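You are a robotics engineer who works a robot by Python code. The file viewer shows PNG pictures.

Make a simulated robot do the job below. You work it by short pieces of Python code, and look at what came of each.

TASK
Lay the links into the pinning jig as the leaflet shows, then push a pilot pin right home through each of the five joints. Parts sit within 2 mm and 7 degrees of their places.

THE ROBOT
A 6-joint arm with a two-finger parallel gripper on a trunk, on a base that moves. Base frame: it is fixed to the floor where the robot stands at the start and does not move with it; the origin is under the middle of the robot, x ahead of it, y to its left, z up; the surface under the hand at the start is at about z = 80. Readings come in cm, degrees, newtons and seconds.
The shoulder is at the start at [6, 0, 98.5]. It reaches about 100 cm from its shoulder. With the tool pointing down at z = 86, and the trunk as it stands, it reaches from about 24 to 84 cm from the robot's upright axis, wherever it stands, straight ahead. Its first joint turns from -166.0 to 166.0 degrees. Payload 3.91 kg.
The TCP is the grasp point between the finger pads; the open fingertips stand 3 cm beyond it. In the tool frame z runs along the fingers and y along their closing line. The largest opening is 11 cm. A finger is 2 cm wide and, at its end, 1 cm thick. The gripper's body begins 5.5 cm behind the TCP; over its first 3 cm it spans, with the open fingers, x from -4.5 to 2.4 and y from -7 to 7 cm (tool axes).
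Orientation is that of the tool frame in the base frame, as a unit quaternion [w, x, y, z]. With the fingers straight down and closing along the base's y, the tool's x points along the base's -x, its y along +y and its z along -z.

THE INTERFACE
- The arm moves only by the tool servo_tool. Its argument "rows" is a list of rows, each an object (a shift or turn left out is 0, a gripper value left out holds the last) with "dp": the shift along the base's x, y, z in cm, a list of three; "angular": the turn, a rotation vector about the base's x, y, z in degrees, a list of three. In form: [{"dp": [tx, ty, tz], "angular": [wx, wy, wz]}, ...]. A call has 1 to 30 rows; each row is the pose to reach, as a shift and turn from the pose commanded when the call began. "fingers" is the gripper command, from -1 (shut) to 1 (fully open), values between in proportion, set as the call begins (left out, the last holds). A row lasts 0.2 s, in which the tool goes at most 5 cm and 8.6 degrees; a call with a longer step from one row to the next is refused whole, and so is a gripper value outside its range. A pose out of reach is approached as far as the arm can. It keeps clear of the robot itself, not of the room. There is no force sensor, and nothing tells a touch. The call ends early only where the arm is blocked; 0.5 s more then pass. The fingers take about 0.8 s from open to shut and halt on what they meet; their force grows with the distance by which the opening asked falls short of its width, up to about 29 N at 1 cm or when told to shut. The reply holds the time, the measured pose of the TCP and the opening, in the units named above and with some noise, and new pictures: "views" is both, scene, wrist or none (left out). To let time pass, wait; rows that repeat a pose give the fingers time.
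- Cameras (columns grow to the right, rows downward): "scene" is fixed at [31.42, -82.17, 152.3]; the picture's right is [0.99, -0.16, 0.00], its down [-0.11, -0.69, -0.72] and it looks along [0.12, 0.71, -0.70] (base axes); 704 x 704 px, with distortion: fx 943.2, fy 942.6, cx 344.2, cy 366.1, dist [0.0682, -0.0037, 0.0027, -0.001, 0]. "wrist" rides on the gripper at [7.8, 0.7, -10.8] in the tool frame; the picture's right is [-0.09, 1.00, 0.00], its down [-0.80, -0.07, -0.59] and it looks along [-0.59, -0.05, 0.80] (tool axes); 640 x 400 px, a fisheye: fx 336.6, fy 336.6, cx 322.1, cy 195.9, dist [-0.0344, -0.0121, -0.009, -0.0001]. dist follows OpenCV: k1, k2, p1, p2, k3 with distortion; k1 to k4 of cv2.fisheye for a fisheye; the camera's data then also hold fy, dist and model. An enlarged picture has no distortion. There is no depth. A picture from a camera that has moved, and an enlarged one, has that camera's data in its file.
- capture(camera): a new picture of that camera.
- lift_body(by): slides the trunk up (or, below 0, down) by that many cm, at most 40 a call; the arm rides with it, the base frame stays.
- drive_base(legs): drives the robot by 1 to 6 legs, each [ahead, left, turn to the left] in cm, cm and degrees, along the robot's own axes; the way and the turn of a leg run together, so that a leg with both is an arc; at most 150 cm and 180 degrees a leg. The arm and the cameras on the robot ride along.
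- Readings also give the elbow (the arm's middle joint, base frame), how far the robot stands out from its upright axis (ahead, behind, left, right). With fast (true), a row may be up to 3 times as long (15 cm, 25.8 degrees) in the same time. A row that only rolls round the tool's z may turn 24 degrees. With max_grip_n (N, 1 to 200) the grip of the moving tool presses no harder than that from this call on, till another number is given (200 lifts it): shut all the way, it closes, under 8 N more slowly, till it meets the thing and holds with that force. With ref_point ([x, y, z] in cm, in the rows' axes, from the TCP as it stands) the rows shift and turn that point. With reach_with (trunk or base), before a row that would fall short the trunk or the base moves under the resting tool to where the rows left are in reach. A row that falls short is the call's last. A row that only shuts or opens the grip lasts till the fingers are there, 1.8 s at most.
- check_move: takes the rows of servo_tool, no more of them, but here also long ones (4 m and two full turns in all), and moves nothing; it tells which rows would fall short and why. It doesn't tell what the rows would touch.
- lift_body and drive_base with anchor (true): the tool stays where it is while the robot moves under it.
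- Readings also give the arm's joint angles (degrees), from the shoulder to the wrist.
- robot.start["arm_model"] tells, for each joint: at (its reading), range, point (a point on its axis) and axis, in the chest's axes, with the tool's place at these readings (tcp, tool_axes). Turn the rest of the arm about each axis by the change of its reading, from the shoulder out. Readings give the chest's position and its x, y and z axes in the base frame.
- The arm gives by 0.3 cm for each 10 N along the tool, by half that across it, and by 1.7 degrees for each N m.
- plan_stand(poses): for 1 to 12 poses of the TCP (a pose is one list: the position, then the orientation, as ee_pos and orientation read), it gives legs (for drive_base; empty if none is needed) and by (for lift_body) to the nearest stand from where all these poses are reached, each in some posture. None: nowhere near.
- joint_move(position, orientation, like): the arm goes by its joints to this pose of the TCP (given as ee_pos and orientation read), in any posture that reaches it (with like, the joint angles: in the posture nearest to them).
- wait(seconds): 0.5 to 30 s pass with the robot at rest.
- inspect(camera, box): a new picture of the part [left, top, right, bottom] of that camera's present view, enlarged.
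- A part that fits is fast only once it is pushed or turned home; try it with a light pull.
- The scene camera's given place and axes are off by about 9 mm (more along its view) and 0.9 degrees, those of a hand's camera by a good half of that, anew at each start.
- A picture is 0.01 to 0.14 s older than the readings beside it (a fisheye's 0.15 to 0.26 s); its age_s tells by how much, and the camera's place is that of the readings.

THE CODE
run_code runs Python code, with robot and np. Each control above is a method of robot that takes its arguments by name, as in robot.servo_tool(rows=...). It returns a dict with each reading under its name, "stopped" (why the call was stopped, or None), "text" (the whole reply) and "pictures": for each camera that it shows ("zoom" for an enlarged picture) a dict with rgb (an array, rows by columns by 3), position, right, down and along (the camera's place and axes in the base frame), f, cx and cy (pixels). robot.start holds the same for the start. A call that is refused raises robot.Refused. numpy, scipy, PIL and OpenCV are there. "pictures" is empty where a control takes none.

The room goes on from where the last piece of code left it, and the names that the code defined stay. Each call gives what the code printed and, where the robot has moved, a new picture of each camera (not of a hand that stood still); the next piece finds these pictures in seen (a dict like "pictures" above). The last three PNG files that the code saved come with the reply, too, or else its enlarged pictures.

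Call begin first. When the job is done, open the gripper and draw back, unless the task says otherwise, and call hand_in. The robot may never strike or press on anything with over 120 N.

Request:
begin()

```text
The code runs in /workdir/runs/start0.
clock: 0.0
ee_pos: [47.72, 8.22, 107.11]
orientation: [0.0, 0.0, 1.0, 0.0]
width: 11.01
joint angles: [-20.0, 17.5, 0.0, 86.2, 0.0, 76.3, 20.0]
elbow: [13.62, 2.55, 141.07]
trunk travel left (down, up): [-40.0, 14.0]
robot x, y, heading: [-0.03, 0.01, -0.2]
stands out: [52.3, 28.0, 28.0, 28.0]
chest position: [0.08, -0.09, 98.54]
chest axes: [[1.0, 0.0, -0.0006], [0.0, 1.0, -0.0003], [0.0006, 0.0003, 1.0]]
at 0 s; pictures: scene, wrist
```

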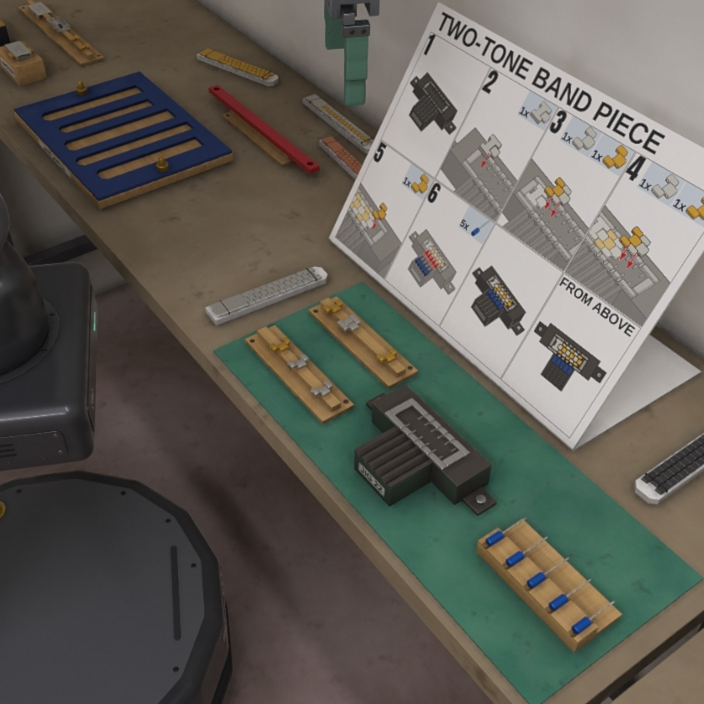

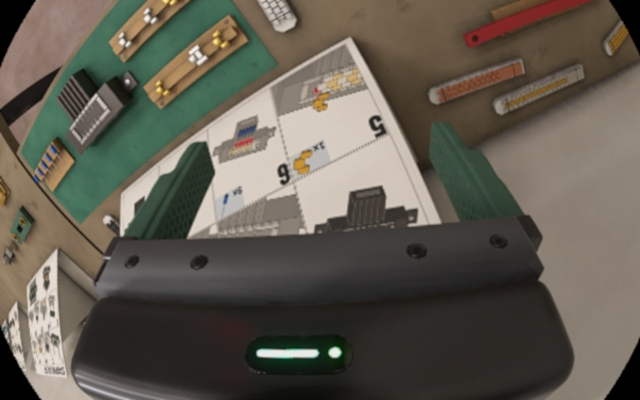

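```python
import cv2, json
from PIL import Image
print({k:v for k,v in robot.start.items() if k not in('pictures',)})
def save(p,name):
    Image.fromarray(np.asarray(p['rgb'] if isinstance(p,dict) else p).astype(np.uint8)).save(name)
for i,b in enumerate([[390,20,560,190],[490,90,704,304],[330,130,500,300]]):
    r=robot.inspect(camera='scene',box=b)
    p=r['pictures']['zoom']; print({k:(v if k!='rgb' else v.shape) for k,v in p.items()})
    save(p,f'z{i}.png')
```

```text
{'stopped': None, 'text': 'clock: 0.0\nee_pos: [47.72, 8.22, 107.11]\norientation: [0.0, 0.0, 1.0, 0.0]\nwidth: 11.01\njoint angles: [-20.0, 17.5, 0.0, 86.2, 0.0, 76.3, 20.0]\nelbow: [13.62, 2.55, 141.07]\ntrunk travel left (down, up): [-40.0, 14.0]\nrobot x, y, heading: [-0.03, 0.01, -0.2]\nstands out: [52.3, 28.0, 28.0, 28.0]\nchest position: [0.08, -0.09, 98.54]\nchest axes: [[1.0, 0.0, -0.0006], [0.0, 1.0, -0.0003], [0.0006, 0.0003, 1.0]]', 'clock': 0.0, 'ee_pos': [47.72, 8.22, 107.11], 'orientation': [0.0, 0.0, 1.0, 0.0], 'width': 11.01, 'joint angles': [-20.0, 17.5, 0.0, 86.2, 0.0, 76.3, 20.0], 'elbow': [13.62, 2.55, 141.07], 'trunk travel left (down, up)': [-40.0, 14.0], 'robot x, y, heading': [-0.03, 0.01, -0.2], 'stands out': [52.3, 28.0, 28.0, 28.0], 'chest position': [0.08, -0.09, 98.54], 'chest axes': [[1.0, 0.0, -0.0006], [0.0, 1.0, -0.0003], [0.0006, 0.0003, 1.0]], 'arm_model': {'at': [-20.0, 17.47, 0.0, 86.24, 0.0, 76.3, 20.0], 'range': [[-164.0, 164.0], [-84.0, 118.0], [0.0, 0.0], [2.0, 152.0], [-164.0, 164.0], [-115.0, 115.0], [-172.0, 172.0]], 'point': [[5.95, -0.03, -17.98], [5.94, -0.03, 0.02], [9.57, 1.29, 12.32], [13.56, 2.74, 42.54], [22.97, 6.16, 34.96], [47.55, 8.18, 29.17], [47.55, 8.18, 22.17]], 'axis': [[0.0006, 0.0003, -1.0], [-0.342, 0.9397, 0.0001], [0.0, 0.0, 0.0], [-0.342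, 0.9397, 0.0001], [0.9131, 0.3323, -0.2363], [-0.342, 0.9397, 0.0], [0.0006, 0.0003, -1.0]], 'slides': [False, False, False, False, False, False, False], 'tcp': [47.56, 8.19, 8.67], 'tool_axes': [[-1.0, 0.0, -0.0006], [0.0, 1.0, 0.0003], [0.0006, 0.0003, -1.0]]}}
{'position': array([ 31.42, -82.17, 152.3 ]), 'right': array([ 0.9865, -0.1638,  0.    ]), 'down': array([-0.1138, -0.6857, -0.7189]), 'along': array([ 0.1177,  0.7092, -0.6951]), 'f': 3921.4, 'cx': -189.7, 'cy': 1432.7, 'age_s': 0.036, 'rgb': (704, 704, 3)}
{'position': array([ 31.42, -82.17, 152.3 ]), 'right': array([ 0.9865, -0.1638,  0.    ]), 'down': array([-0.1138, -0.6857, -0.7189]), 'along': array([ 0.1177,  0.7092, -0.6951]), 'f': 3116.0, 'cx': -477.0, 'cy': 908.5, 'age_s': 0.036, 'rgb': (704, 704, 3)}
{'position': array([ 31.42, -82.17, 152.3 ]), 'right': array([ 0.9865, -0.1638,  0.    ]), 'down': array([-0.1138, -0.6857, -0.7189]), 'along': array([ 0.1177,  0.7092, -0.6951]), 'f': 3911.8, 'cx': 58.7, 'cy': 977.7, 'age_s': 0.036, 'rgb': (704, 704, 3)}
at 0 s; pictures: z0.png, z1.png, z2.png
```

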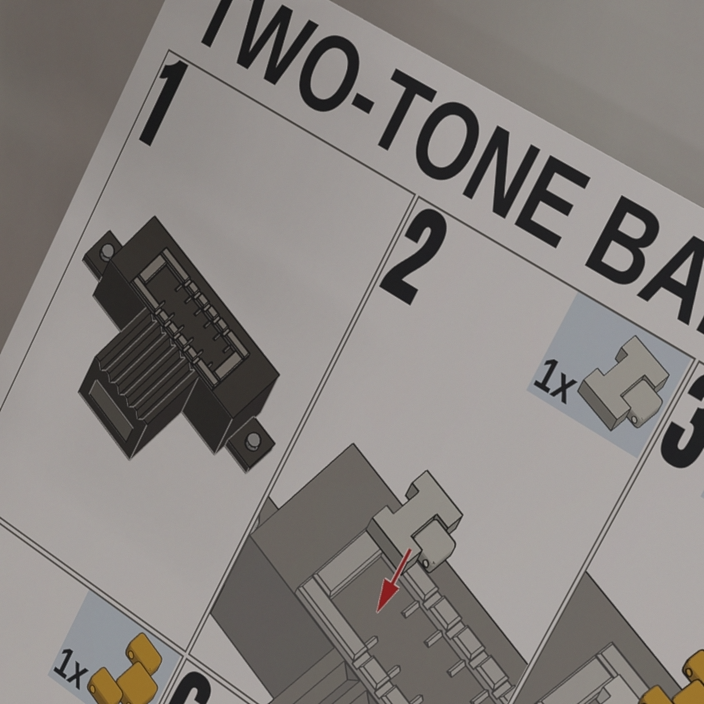

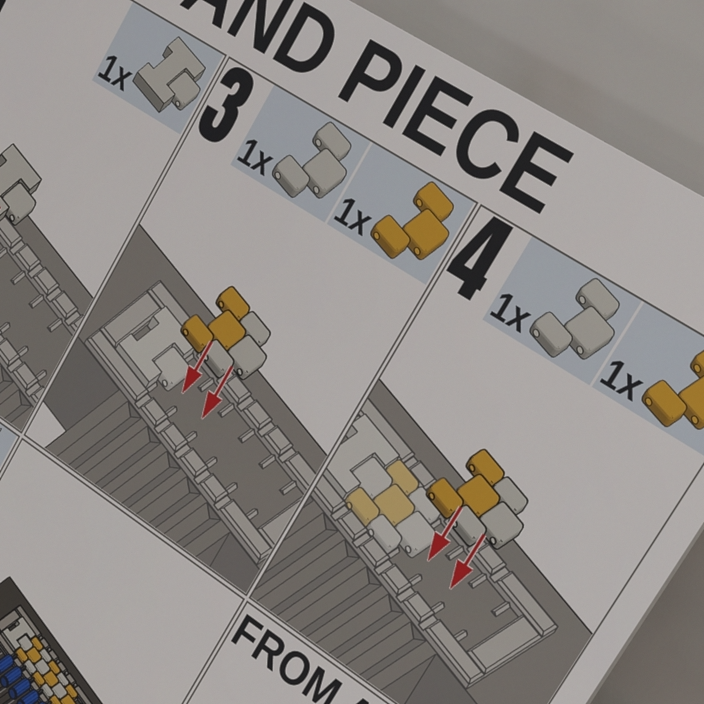

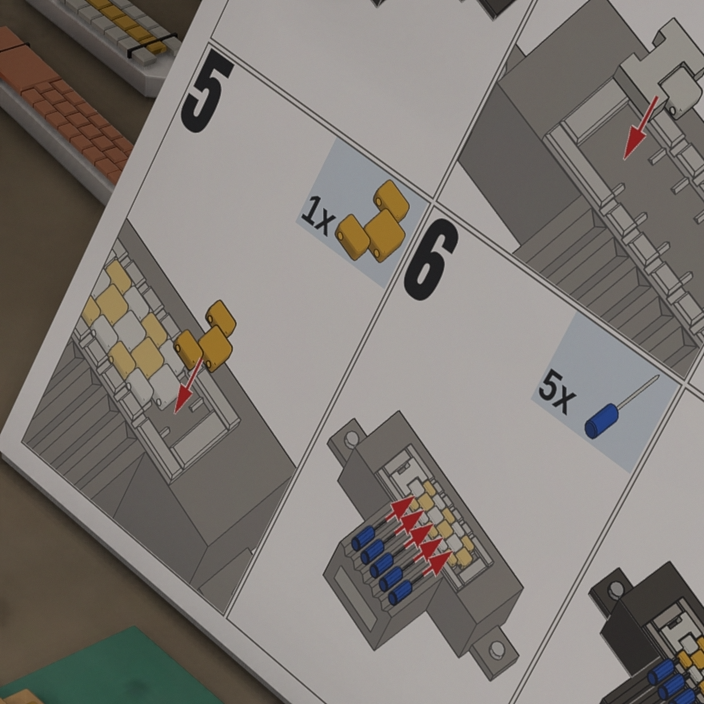

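```python
def zoom(cam,box,name):
    r=robot.inspect(camera=cam,box=box)
    p=r['pictures']['zoom']; save(p,name); return p
Z={}
Z['lf1']=zoom('scene',[450,240,630,420],'z0.png')
Z['jig']=zoom('scene',[345,370,505,530],'z1.png')
Z['tr']=zoom('scene',[240,270,420,450],'z2.png')
```

```text
at 0 s; pictures: z0.png, z1.png, z2.png
```

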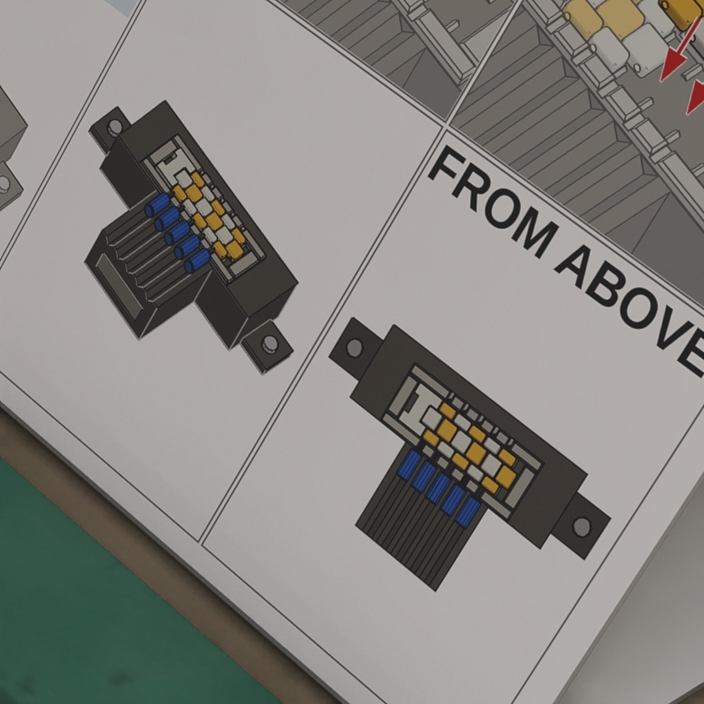

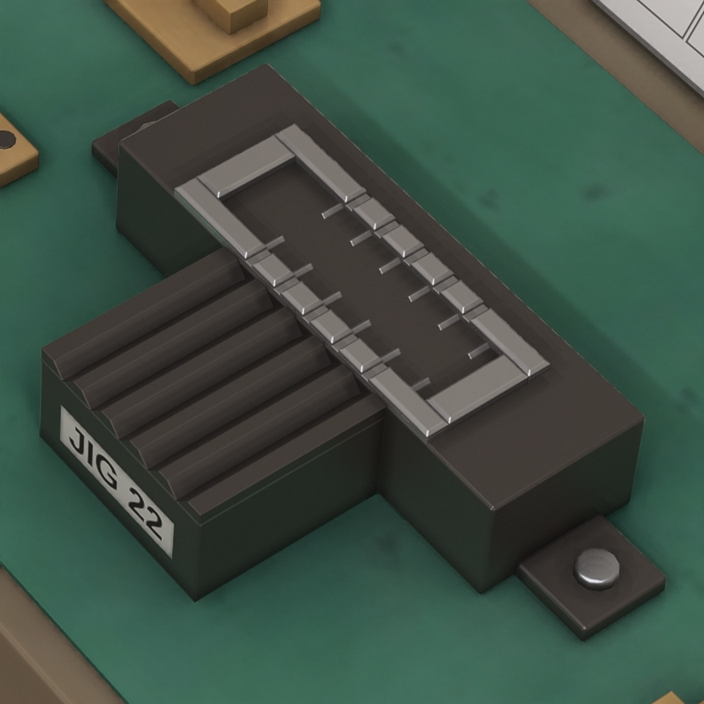

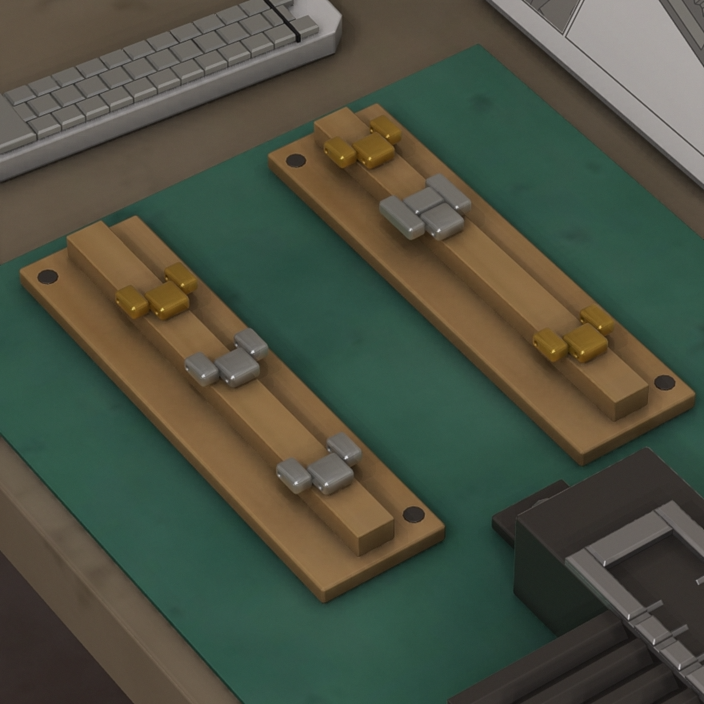

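```python
Z['pin']=zoom('scene',[465,500,635,670],'z0.png')
Z['pocket']=zoom('scene',[378,385,483,490],'z1.png')
Z['lfa']=zoom('scene',[520,305,620,405],'z2.png')
```

```text
at 0 s; pictures: z0.png, z1.png, z2.png
```

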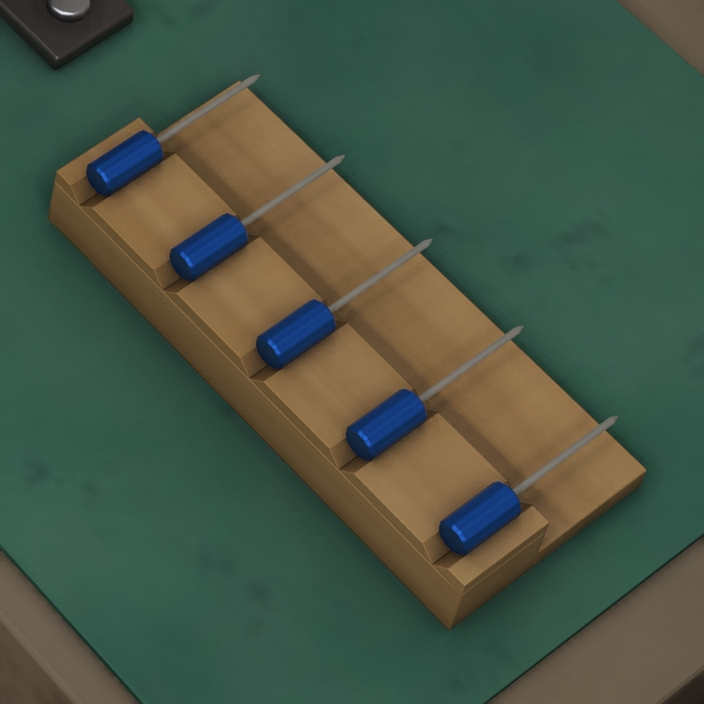

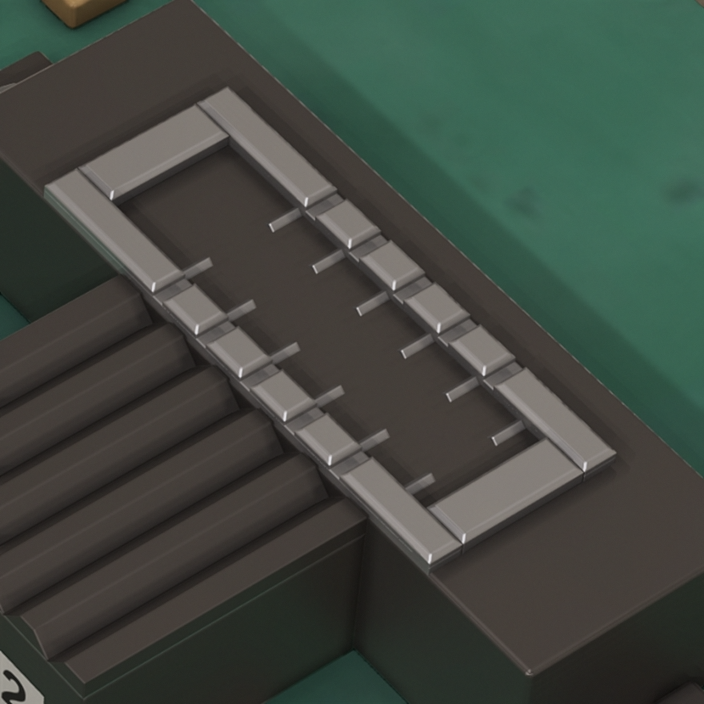

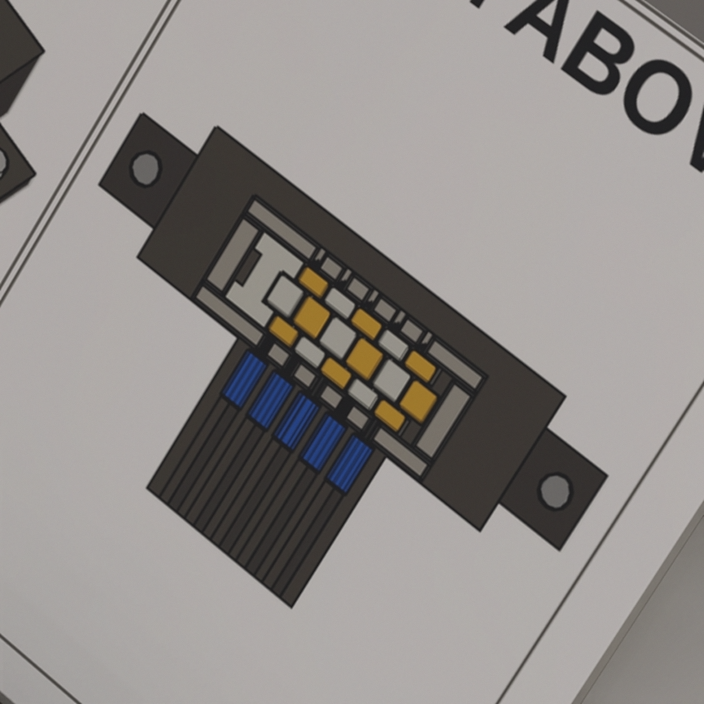

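```python
from scipy.spatial.transform import Rotation as Rot
np.set_printoptions(precision=3,suppress=True,linewidth=150)
print({k:(v if k!='rgb' else v.shape) for k,v in robot.start['pictures']['scene'].items()})
print({k:(v if k!='rgb' else v.shape) for k,v in robot.start['pictures']['wrist'].items()})
def camR(p): return np.array([p['right'],p['down'],p['along']],float)
def ray_cam(p,uv):
    uv=np.atleast_2d(np.array(uv,float))
    K=np.array([[p['f'],0,p['cx']],[0,p.get('fy',p['f']),p['cy']],[0,0,1]])
    if 'dist' in p and p['dist'] is not None:
        if 'fish' in str(p.get('model','')):
            n=cv2.fisheye.undistortPoints(uv.reshape(-1,1,2),K,np.array(p['dist'],float)).reshape(-1,2)
        else:
            n=cv2.undistortPoints(uv.reshape(-1,1,2),K,np.array(p['dist'],float)).reshape(-1,2)
    else:
        n=(uv-[p['cx'],p['cy']])/[p['f'],p.get('fy',p['f'])]
    return np.c_[n,np.ones(len(n))]
def ray(p,uv):
    d=ray_cam(p,uv)@camR(p); return d/np.linalg.norm(d,axis=1,keepdims=True)
def onz(p,uv,z):
    d=ray(p,uv); o=np.array(p['position'],float)
    return o+d*((z-o[2])/d[:,2])[:,None]
def proj(p,X):
    X=np.atleast_2d(np.array(X,float))
    c=(X-np.array(p['position']))@camR(p).T
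    K=np.array([[p['f'],0,p['cx']],[0,p.get('fy',p['f']),p['cy']],[0,0,1]])
    if 'dist' in p and p['dist'] is not None:
        if 'fish' in str(p.get('model','')):
            return cv2.fisheye.projectPoints(c.reshape(-1,1,3),np.zeros(3),np.zeros(3),K,np.array(p['dist'],float))[0].reshape(-1,2)
        return cv2.projectPoints(c.reshape(-1,1,3),np.zeros(3),np.zeros(3),K,np.array(p['dist'],float))[0].reshape(-1,2)
    return c[:,:2]/c[:,2:]*[p['f'],p.get('fy',p['f'])]+[p['cx'],p['cy']]
S0=robot.start['pictures']['scene']; W0=robot.start['pictures']['wrist']
print('mat',onz(S0,[[214,351],[362,283],[703,578],[538,703]],80))
print('leaflet base',onz(S0,[[330,239],[573,449],[700,372]],80))
print('jig bottom',onz(Z['jig'],[[40,436],[196,600],[379,493],[484,594],[631,506],[116,230]],80))
for z in (82.5,83,83.5): print('jig top',z,onz(Z['jig'],[[492,509],[644,418],[268,64],[119,145]],z))
print('tray',onz(Z['tr'],[[20,281],[325,603],[445,537],[268,165],[582,464],[695,404]],80))
print('pins',onz(Z['pin'],[[49,217],[450,629],[646,477]],80))
```

```text
{'position': array([ 31.42, -82.17, 152.3 ]), 'right': array([ 0.987, -0.164,  0.   ]), 'down': array([-0.114, -0.686, -0.719]), 'along': array([ 0.118,  0.709, -0.695]), 'f': 943.2, 'cx': 344.2, 'cy': 366.1, 'fy': 942.6, 'dist': array([ 0.068, -0.004,  0.003, -0.001,  0.   ]), 'model': 'radial', 'age_s': 0.036, 'rgb': (704, 704, 3)}
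{'position': array([ 39.9 ,   9.  , 117.95]), 'right': array([0.087, 0.996, 0.   ]), 'down': array([ 0.802, -0.07 ,  0.594]), 'along': array([ 0.591, -0.052, -0.805]), 'f': 336.6, 'cx': 322.1, 'cy': 195.9, 'fy': 336.6, 'dist': array([-0.034, -0.012, -0.009, -0.   ]), 'model': 'fisheye', 'age_s': 0.193, 'rgb': (400, 640, 3)}
mat [[ 29.682  -3.607  80.   ]
 [ 48.171   5.565  80.   ]
 [ 70.612 -40.199  80.   ]
 [ 52.603 -49.071  80.   ]]
leaflet base [[ 45.708  15.019  80.   ]
 [ 64.432 -24.007  80.   ]
 [ 81.676 -15.594  80.   ]]
jig bottom [[ 42.236 -23.013  80.   ]
 [ 44.787 -28.1    80.   ]
 [ 49.382 -25.859  80.   ]
 [ 50.991 -28.965  80.   ]
 [ 54.803 -27.132  80.   ]
 [ 45.079 -17.12   80.   ]]
jig top 82.5 [[ 51.043 -28.627  82.5  ]
 [ 54.938 -26.716  82.5  ]
 [ 49.139 -14.721  82.5  ]
 [ 45.168 -16.751  82.5  ]]
jig top 83 [[ 50.902 -29.011  83.   ]
 [ 54.77  -27.113  83.   ]
 [ 49.012 -15.204  83.   ]
 [ 45.069 -17.219  83.   ]]
jig top 83.5 [[ 50.762 -29.394  83.5  ]
 [ 54.601 -27.51   83.5  ]
 [ 48.885 -15.687  83.5  ]
 [ 44.971 -17.688  83.5  ]]
tray [[ 33.246  -2.665  80.   ]
 [ 40.095 -16.59   80.   ]
 [ 43.645 -14.738  80.   ]
 [ 41.036   1.249  80.   ]
 [ 47.836 -12.632  80.   ]
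 [ 51.42  -10.838  80.   ]]
pins [[ 51.584 -34.393  80.   ]
 [ 56.954 -45.369  80.   ]
 [ 62.141 -42.71   80.   ]]
at 0 s; pictures: none, as the robot has not moved
```

```python
import time
TH=np.radians(26.0)
U=np.array([np.sin(TH),-np.cos(TH),0]); V=np.array([np.cos(TH),np.sin(TH),0]); Zv=np.array([0,0,1.])
def W(u,v,z): return u*U+v*V+z*Zv
def uvz(X):
    X=np.array(X,float); return np.stack([X@U,X@V,X@Zv],-1)
def q2R(q): return Rot.from_quat([q[1],q[2],q[3],q[0]])
R_DOWN=q2R([0,0,1,0])
def Ryaw(deg): return Rot.from_rotvec([0,0,np.radians(deg)])*R_DOWN
CMD={'p':np.array(robot.start['ee_pos'],float),'R':R_DOWN}
LAST={}
def mkrows(p,R,step,astep,hold=0):
    dp=np.array(p,float)-CMD['p']; rv=(R*CMD['R'].inv()).as_rotvec(degrees=True)
    n=int(max(1,np.ceil(np.linalg.norm(dp)/step),np.ceil(np.linalg.norm(rv)/astep)))
    rows=[{'dp':list(map(float,dp*(i+1)/n)),'angular':list(map(float,rv*(i+1)/n))} for i in range(n)]
    return rows+[rows[-1]]*hold
def go(p=None,R=None,step=2.5,astep=6,hold=1,views='none',verbose=True,**kw):
    p=CMD['p'].copy() if p is None else np.array(p,float); R=CMD['R'] if R is None else R
    rows=mkrows(p,R,step,astep,hold)
    if len(rows)>30:
        mid=(p+CMD['p'])/2; Rm=Rot.from_rotvec((R*CMD['R'].inv()).as_rotvec()/2)*CMD['R']
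        go(mid,Rm,step,astep,0,'none',False,**kw); return go(p,R,step,astep,hold,views,verbose,**kw)
    r=robot.servo_tool(rows=rows,views=views,**kw)
    LAST['r']=r
    CMD['p']=p; CMD['R']=R
    e=np.array(r['ee_pos'])-p; ea=(q2R(r['orientation'])*R.inv()).as_rotvec(degrees=True)
    if verbose or r['stopped']: print('t=%.1f'%r['clock'],'uvz',uvz(r['ee_pos']),'err',uvz(e),'aerr',uvz(ea),'w',r['width'],'stop',r['stopped'])
    if r['stopped'] or np.linalg.norm(e)>1.0:
        print(r['text']); raise RuntimeError('move fell short')
    return r
print(uvz(CMD['p']))
print(robot.check_move(rows=[{'dp':list(W(20,33,107)-CMD['p'])},{'dp':list(W(38,35,100)-CMD['p']),'angular':[0,0,-64]},{'dp':list(W(41,35,85)-CMD['p']),'angular':[0,0,-64]},{'dp':list(W(20,30,84)-CMD['p']),'angular':[0,0,-64]},{'dp':list(W(65,31,85)-CMD['p']),'angular':[0,0,26]}])['text'])
r=go(W(20,33,107))
r=go(W(36,35,100),Ryaw(-64),views='both'); print(r['text'])
```

```text
[ 13.531  46.494 107.11 ]
every row is in reach
t=1.8 uvz [ 19.96   33.078 107.14 ] err [-0.04   0.078  0.14 ] aerr [0. 0. 0.] w 11.01 stop None
t=5.0 uvz [ 35.931  34.957 100.08 ] err [-0.069 -0.043  0.08 ] aerr [0.012 0.413 0.147] w 11.01 stop None
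clock: 5.0
ee_pos: [47.17, -16.97, 100.08]
orientation: [-0.003, 0.529, 0.849, 0.002]
width: 11.01
joint angles: [14.0, 24.3, 0.0, 89.5, 0.2, 66.4, 49.7]
elbow: [18.68, -2.97, 139.49]
joints allow a turn about the tool's z of: [120.0, -220.0]
trunk travel left (down, up): [-40.0, 14.0]
robot x, y, heading: [-0.03, 0.01, -0.2]
stands out: [54.0, 28.0, 28.0, 28.0]
chest position: [0.1, 0.01, 98.49]
chest axes: [[1.0, 0.0, -0.0007], [0.0, 1.0, 0.0004], [0.0007, -0.0004, 1.0]]
at 5 s; pictures: scene, wrist
```

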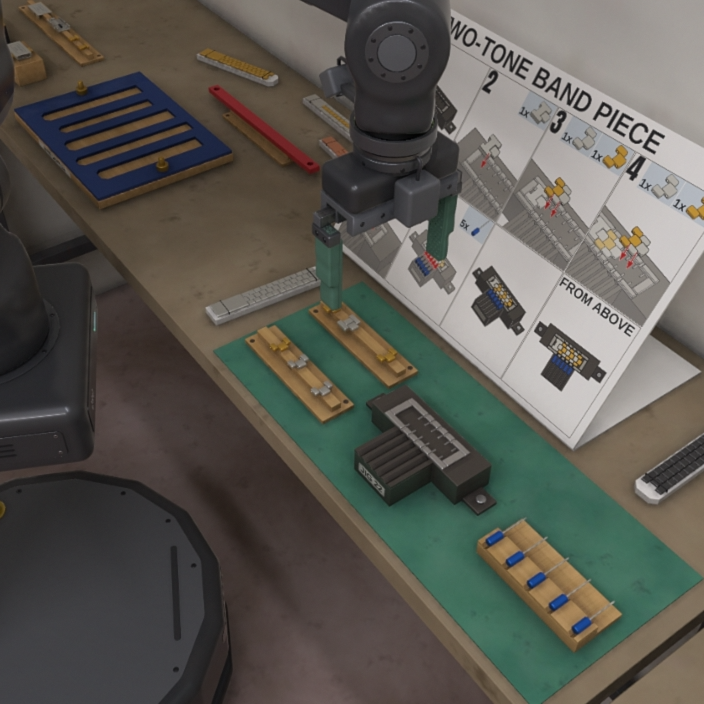

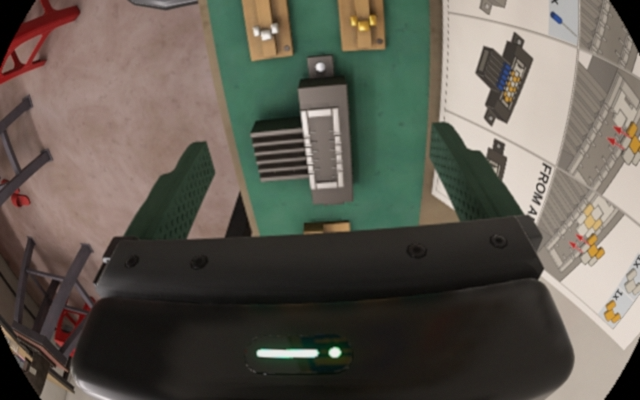

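```python
for i in range(6):
    r=robot.wait(seconds=0.5); print(r['ee_pos'],r['orientation'],r['width'],r['joint angles'],r['chest position'])
for i in range(3):
    r=robot.capture(camera='wrist'); p=r['pictures']['wrist']; print(r.keys(),repr(p['position']),list(p['right']),list(p['along']))
print(r['text'])
a=zoom('scene',[300,140,480,320],'z0.png')
b=zoom('wrist',[230,40,410,220],'z1.png')
print({k:(v if k!='rgb' else v.shape) for k,v in b.items()})
```

```text
[47.17, -16.98, 100.07] [-0.003, 0.529, 0.849, 0.002] 11.01 [14.0, 24.3, 0.0, 89.5, 0.2, 66.4, 49.7] [0.11, 0.01, 98.49]
[47.15, -17.0, 100.11] [-0.003, 0.529, 0.849, 0.002] 11.01 [14.0, 24.3, 0.0, 89.4, 0.2, 66.5, 49.7] [0.11, 0.01, 98.49]
[47.15, -17.0, 100.11] [-0.003, 0.529, 0.849, 0.002] 11.01 [14.0, 24.3, 0.0, 89.4, 0.2, 66.5, 49.7] [0.11, 0.01, 98.49]
[47.15, -17.0, 100.11] [-0.003, 0.529, 0.849, 0.002] 11.01 [14.0, 24.3, 0.0, 89.4, 0.2, 66.5, 49.7] [0.11, 0.01, 98.49]
[47.15, -17.0, 100.11] [-0.003, 0.529, 0.849, 0.002] 11.01 [14.0, 24.3, 0.0, 89.4, 0.2, 66.5, 49.7] [0.11, 0.01, 98.49]
[47.15, -17.0, 100.11] [-0.003, 0.529, 0.849, 0.002] 11.01 [14.0, 24.3, 0.0, 89.4, 0.2, 66.5, 49.7] [0.11, 0.01, 98.49]
dict_keys(['stopped', 'text', 'taken', 'pictures']) array([ 44.51,  -9.63, 111.09]) [np.float64(0.9325), np.float64(0.3611), np.float64(-0.0016)] [np.float64(0.212), np.float64(-0.551), np.float64(-0.8071)]
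dict_keys(['stopped', 'text', 'taken', 'pictures']) array([ 44.51,  -9.63, 111.09]) [np.float64(0.9325), np.float64(0.3611), np.float64(-0.0016)] [np.float64(0.212), np.float64(-0.551), np.float64(-0.8071)]
dict_keys(['stopped', 'text', 'taken', 'pictures']) array([ 44.51,  -9.63, 111.09]) [np.float64(0.9325), np.float64(0.3611), np.float64(-0.0016)] [np.float64(0.212), np.float64(-0.551), np.float64(-0.8071)]
taken
{'position': array([ 44.51,  -9.63, 111.09]), 'right': array([ 0.932,  0.361, -0.002]), 'down': array([ 0.292, -0.752,  0.59 ]), 'along': array([ 0.212, -0.551, -0.807]), 'f': 1065.9, 'cx': 327.9, 'cy': 558.2, 'age_s': 0.199, 'rgb': (640, 640, 3)}
at 8 s; pictures: scene, wrist, z0.png, z1.png
```

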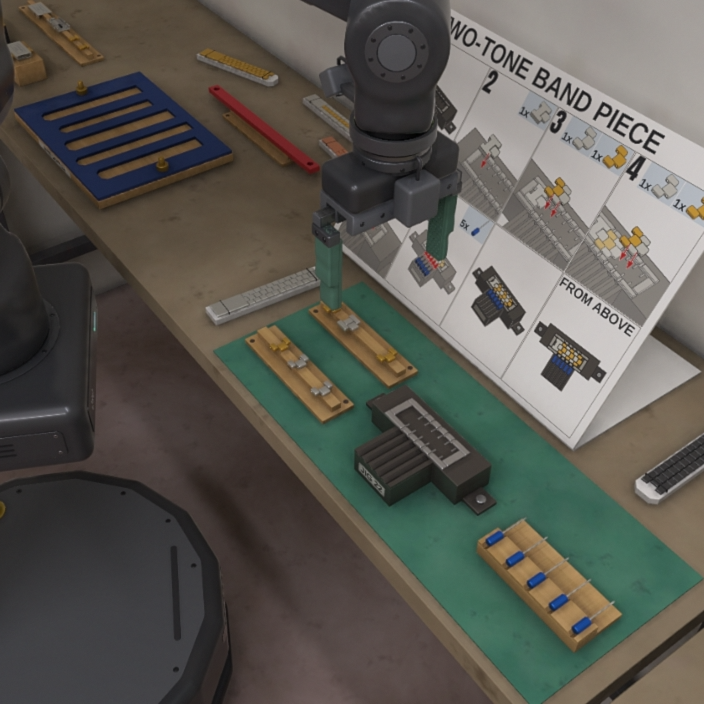

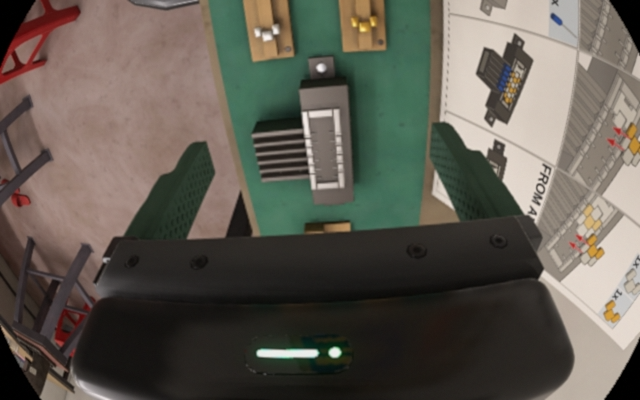

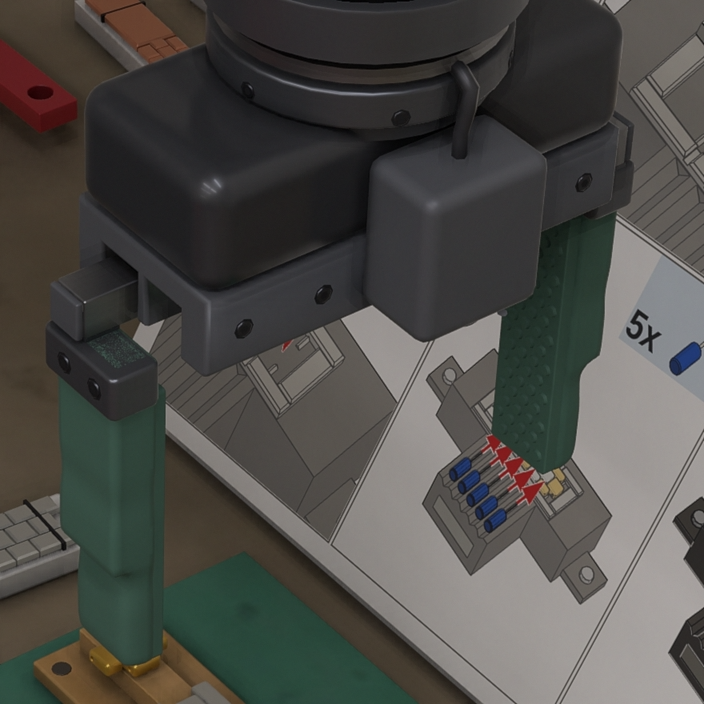

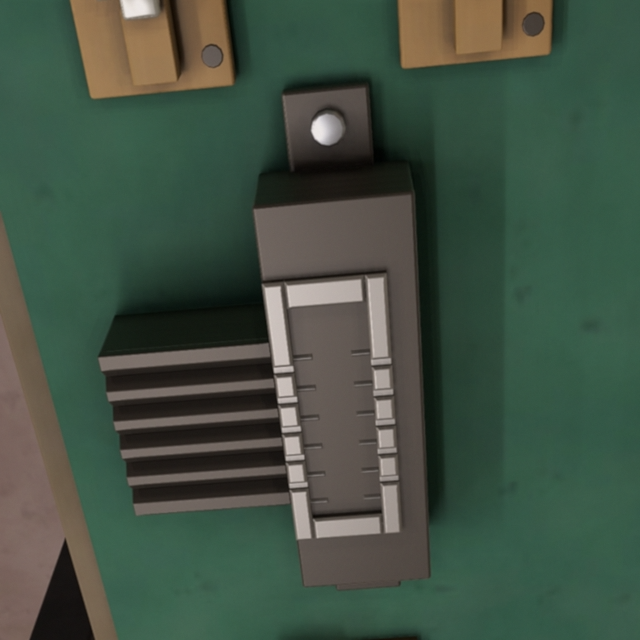

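```python
def onplane(p,uv,n,c):
    d=ray(p,uv); o=np.array(p['position'],float)
    return o+d*((c-o@n)/(d@n))[:,None]
print(uvz(onz(S0,[[330,239],[573,449]],80)))
print(uvz(onplane(S0,[[438,3]],U,6.5)))
print('screws',uvz(onz(Z['tr'],[[48,277],[413,515],[296,160],[665,382]],80.5)))
print('links',uvz(onz(Z['tr'],[[158,292],[228,360],[320,462],[365,142],[425,205],[575,335]],81.8)))
print('pins',uvz(onz(Z['pin'],[[125,162],[208,246],[296,333],[386,425],[480,517]],82)))
FP={}
for f in (0.0,-0.55,-1):
    r=go(fingers=f,hold=6)
    FP[f]=(r['width'],zoom('wrist',[215,50,425,260],f'z{len(FP)}.png'))
```

```text
[[ 6.538 47.666 80.   ]
 [49.823 47.387 80.   ]]
[[  6.5   63.12 106.56]]
screws [[17.779 29.206 80.5  ]
 [31.6   32.262 80.5  ]
 [17.65  37.925 80.5  ]
 [31.492 40.99  80.5  ]]
links [[21.374 30.733 81.8  ]
 [24.827 30.814 81.8  ]
 [29.563 30.646 81.8  ]
 [19.423 39.207 81.8  ]
 [22.723 39.015 81.8  ]
 [29.582 39.232 81.8  ]]
pins [[54.344 32.489 82.   ]
 [56.986 32.472 82.   ]
 [59.646 32.489 82.   ]
 [62.318 32.456 82.   ]
 [64.936 32.49  82.   ]]
t=10.4 uvz [ 36.046  35.034 100.09 ] err [0.046 0.034 0.09 ] aerr [-0.158  0.036  0.147] w 5.47 stop None
t=12.4 uvz [ 35.854  34.983 100.12 ] err [-0.146 -0.017  0.12 ] aerr [-0.158  0.036  0.147] w 2.47 stop None
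t=14.4 uvz [ 35.877  34.961 100.07 ] err [-0.123 -0.039  0.07 ] aerr [-0.061  0.097  0.147] w 0.02 stop None
at 14 s; pictures: scene, wrist, z0.png, z1.png, z2.png
```

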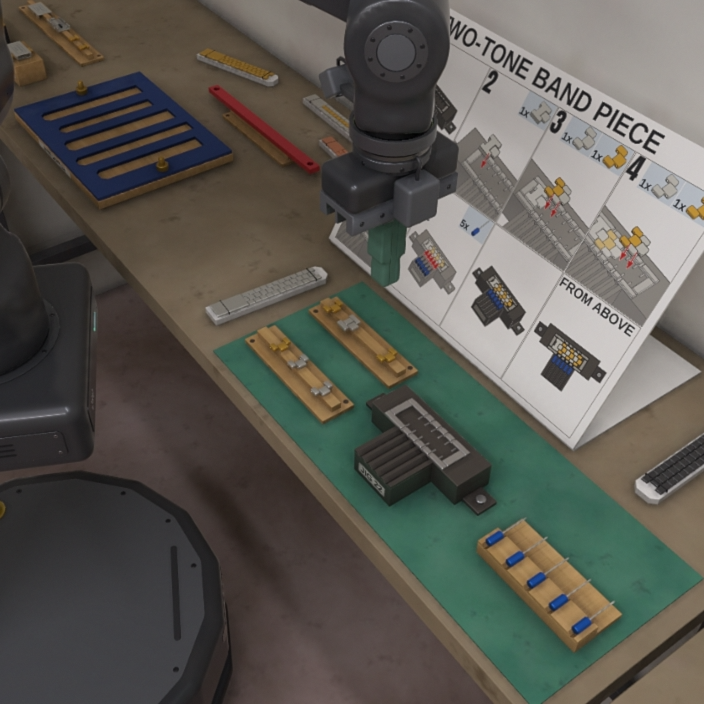

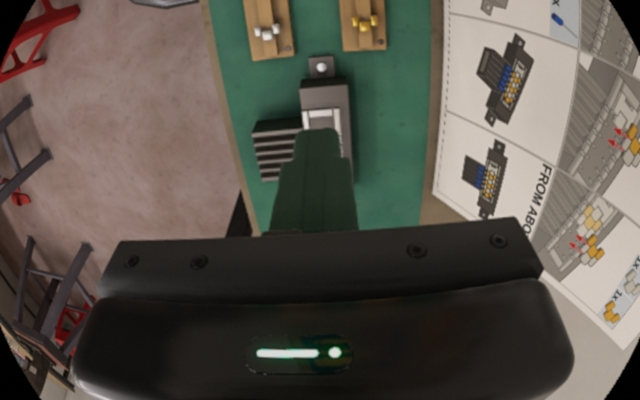

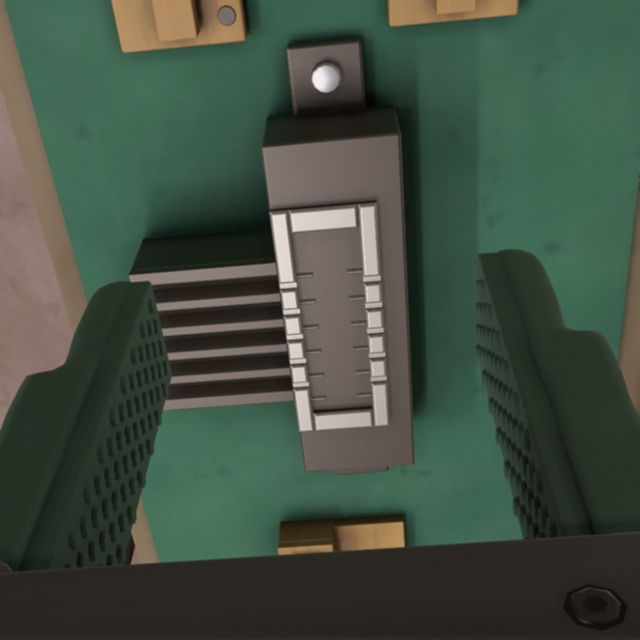

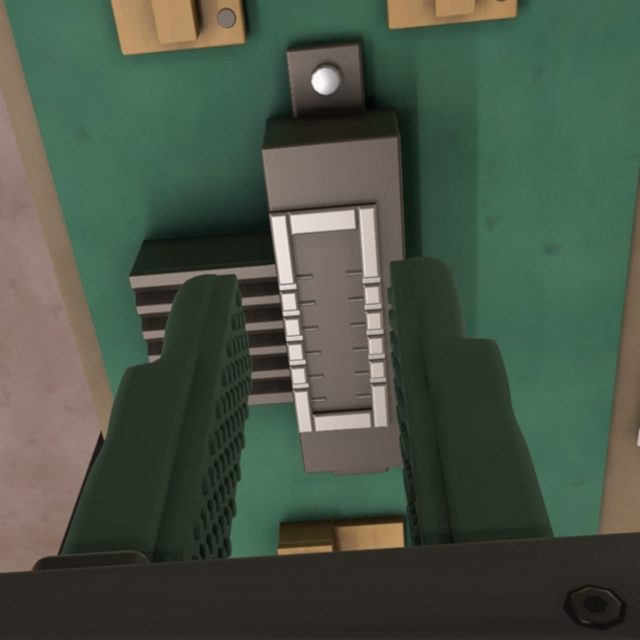

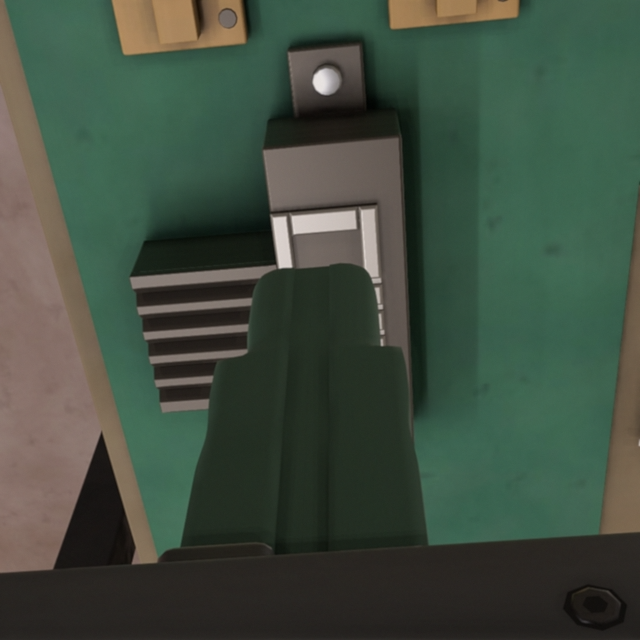

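```python
def wbox(p,X,s):
    c=proj(p,X)[0]
    x0=int(np.clip(round(c[0]-s/2),0,p['rgb'].shape[1]-s)); y0=int(np.clip(round(c[1]-s/2),0,p['rgb'].shape[0]-s))
    return [x0,y0,x0+s,y0+s],c
def wz(X,s=107,name=None,cam='wrist',full=None):
    if full is None: full=robot.capture(camera=cam)['pictures'][cam] if cam=='wrist' else S0
    b,c=wbox(full,X,s)
    p=robot.inspect(camera=cam,box=b)['pictures']['zoom']
    if name: save(p,name)
    return p
def state():
    r=robot.wait(seconds=0.5); LAST['r']=r; return r
r=go(W(42,35.4,90),fingers=1,hold=3); r=state(); print(uvz(r['ee_pos']))
a=wz(W(41.7,35,83),180,'z0.png')
b=wz(W(39.5,35,83),107,'z1.png')
c=wz(W(43.5,35,83),107,'z2.png')
```

```text
t=16.1 uvz [42.132 35.125 89.91 ] err [ 0.132 -0.275 -0.09 ] aerr [-0.061  0.097  0.086] w 11.02 stop None
[42.114 35.134 89.93 ]
at 17 s; pictures: scene, wrist, z0.png, z1.png, z2.png
```

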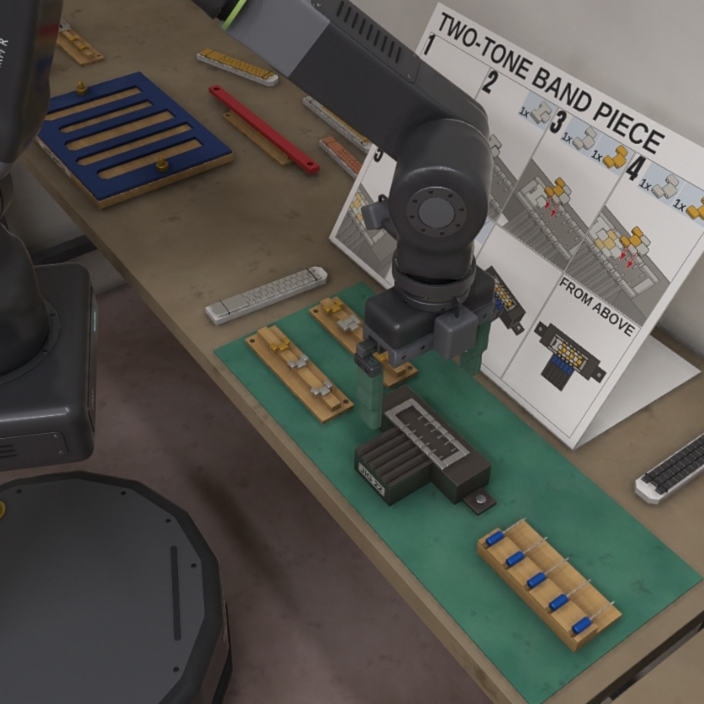

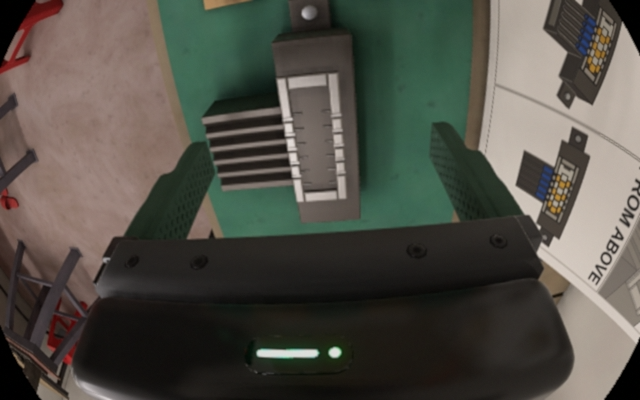

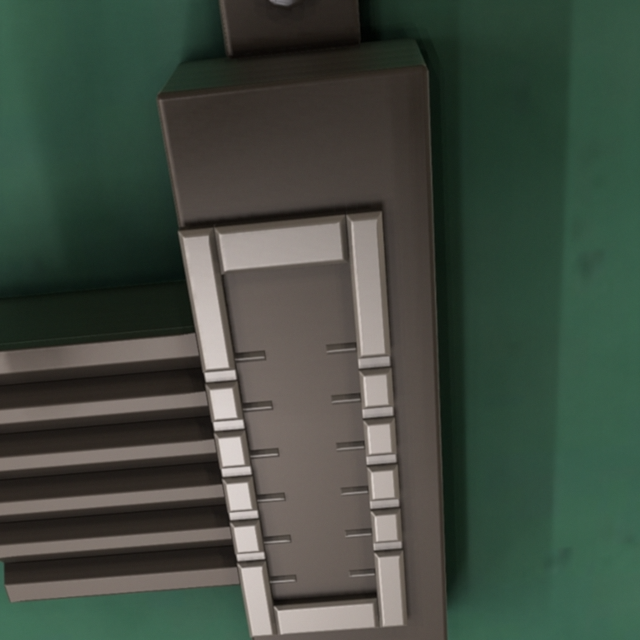

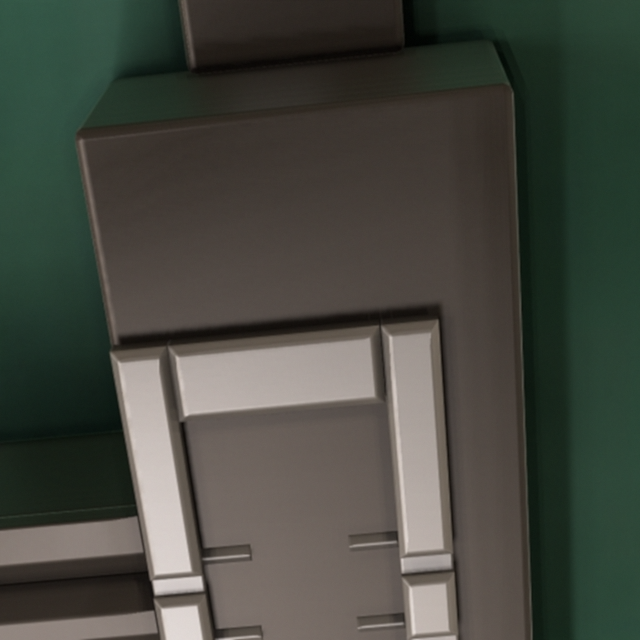

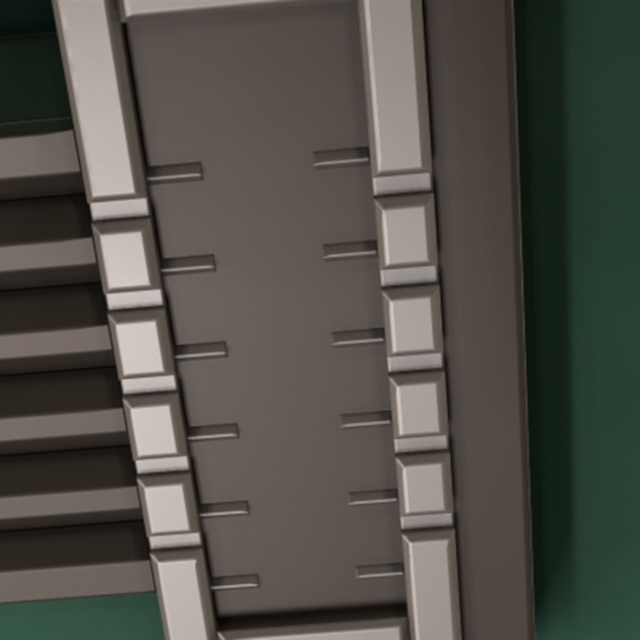

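```python
SCR=np.array([W(17.78,29.2,80.5),W(31.6,32.26,80.5),W(17.65,37.93,80.5),W(31.49,40.99,80.5)])
CAL=[]
def visible(full,X,m=12):
    c=proj(full,X)[0]
    if not(m<c[0]<640-m and m<c[1]<215): return False
    return True
def calview(extra=()):
    r=state(); full=robot.capture(camera='wrist')['pictures']['wrist']
    d={'r':{k:r[k] for k in ('ee_pos','orientation','joint angles','chest position','width')},'full':full,'z':{},'cmd':(CMD['p'].copy(),CMD['R'])}
    for i,X in enumerate(SCR):
        if visible(full,X): d['z'][i]=wz(X,107,full=full)
    for k,X in (('jig',W(41.9,35.4,83)),('pins',W(59.6,33,82))):
        if visible(full,X): d['z'][k]=wz(X,150,full=full)
    CAL.append(d); print(len(CAL)-1,list(d['z'].keys()))
def Rt(yaw,tu=0,tv=0): return Rot.from_rotvec(np.radians(tu)*U+np.radians(tv)*V)*Ryaw(yaw)
calview()
for p,R in [(W(33,35.4,93),Rt(-64)),(W(24,35,97),Rt(-64)),(W(22,31,91),Rt(-64)),(W(26,36,101),Rt(-100)),(W(28,33,98),Rt(-20)),(W(26,33,96),Rt(26)),(W(36,33,92),Rt(26)),(W(42,33,91),Rt(26)),(W(34,28,100),Rt(50))]:
    go(p,R); calview()
```

```text
0 ['jig']
t=18.6 uvz [32.857 35.088 92.93 ] err [-0.143 -0.312 -0.07 ] aerr [0.097 0.061 0.086] w 11.02 stop None
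1 [1, 3, 'jig']
t=20.7 uvz [23.83  34.829 96.79 ] err [-0.17  -0.171 -0.21 ] aerr [0.097 0.061 0.086] w 11.02 stop None
2 [0, 1, 3]
t=22.2 uvz [21.874 30.82  90.79 ] err [-0.126 -0.18  -0.21 ] aerr [0.    0.    0.086] w 11.02 stop None
3 [0, 1, 2, 3]
t=24.4 uvz [ 25.984  35.892 101.09 ] err [-0.016 -0.108  0.09 ] aerr [-0.055  0.222  0.183] w 11.02 stop None
4 [0, 1, 3, 'jig']
t=28.1 uvz [27.9   32.999 97.93 ] err [-0.1   -0.001 -0.07 ] aerr [ 0.135  0.185 -0.036] w 11.02 stop None
5 [1, 2, 3, 'jig']
t=30.6 uvz [26.085 32.905 95.87 ] err [ 0.085 -0.095 -0.13 ] aerr [ 0.086 -0.137  0.015] w 11.02 stop None
6 [0, 1, 2, 3, 'jig', 'pins']
t=32.6 uvz [36.157 32.888 92.02 ] err [ 0.157 -0.112  0.02 ] aerr [ 0.112 -0.026 -0.122] w 11.02 stop None
7 [0, 1, 2, 3, 'jig', 'pins']
t=34.7 uvz [42.047 32.83  90.99 ] err [ 0.047 -0.17  -0.01 ] aerr [ 0.086 -0.137 -0.122] w 11.02 stop None
8 [0, 1, 2, 3, 'jig', 'pins']
t=37.6 uvz [33.751 27.82  99.85 ] err [-0.249 -0.18  -0.15 ] aerr [ 0.113 -0.117  0.055] w 11.02 stop None
9 [0, 1, 2, 3, 'jig', 'pins']
at 38 s; pictures: scene, wrist, 112_zoom.png, 113_zoom.png, 114_zoom.png
```

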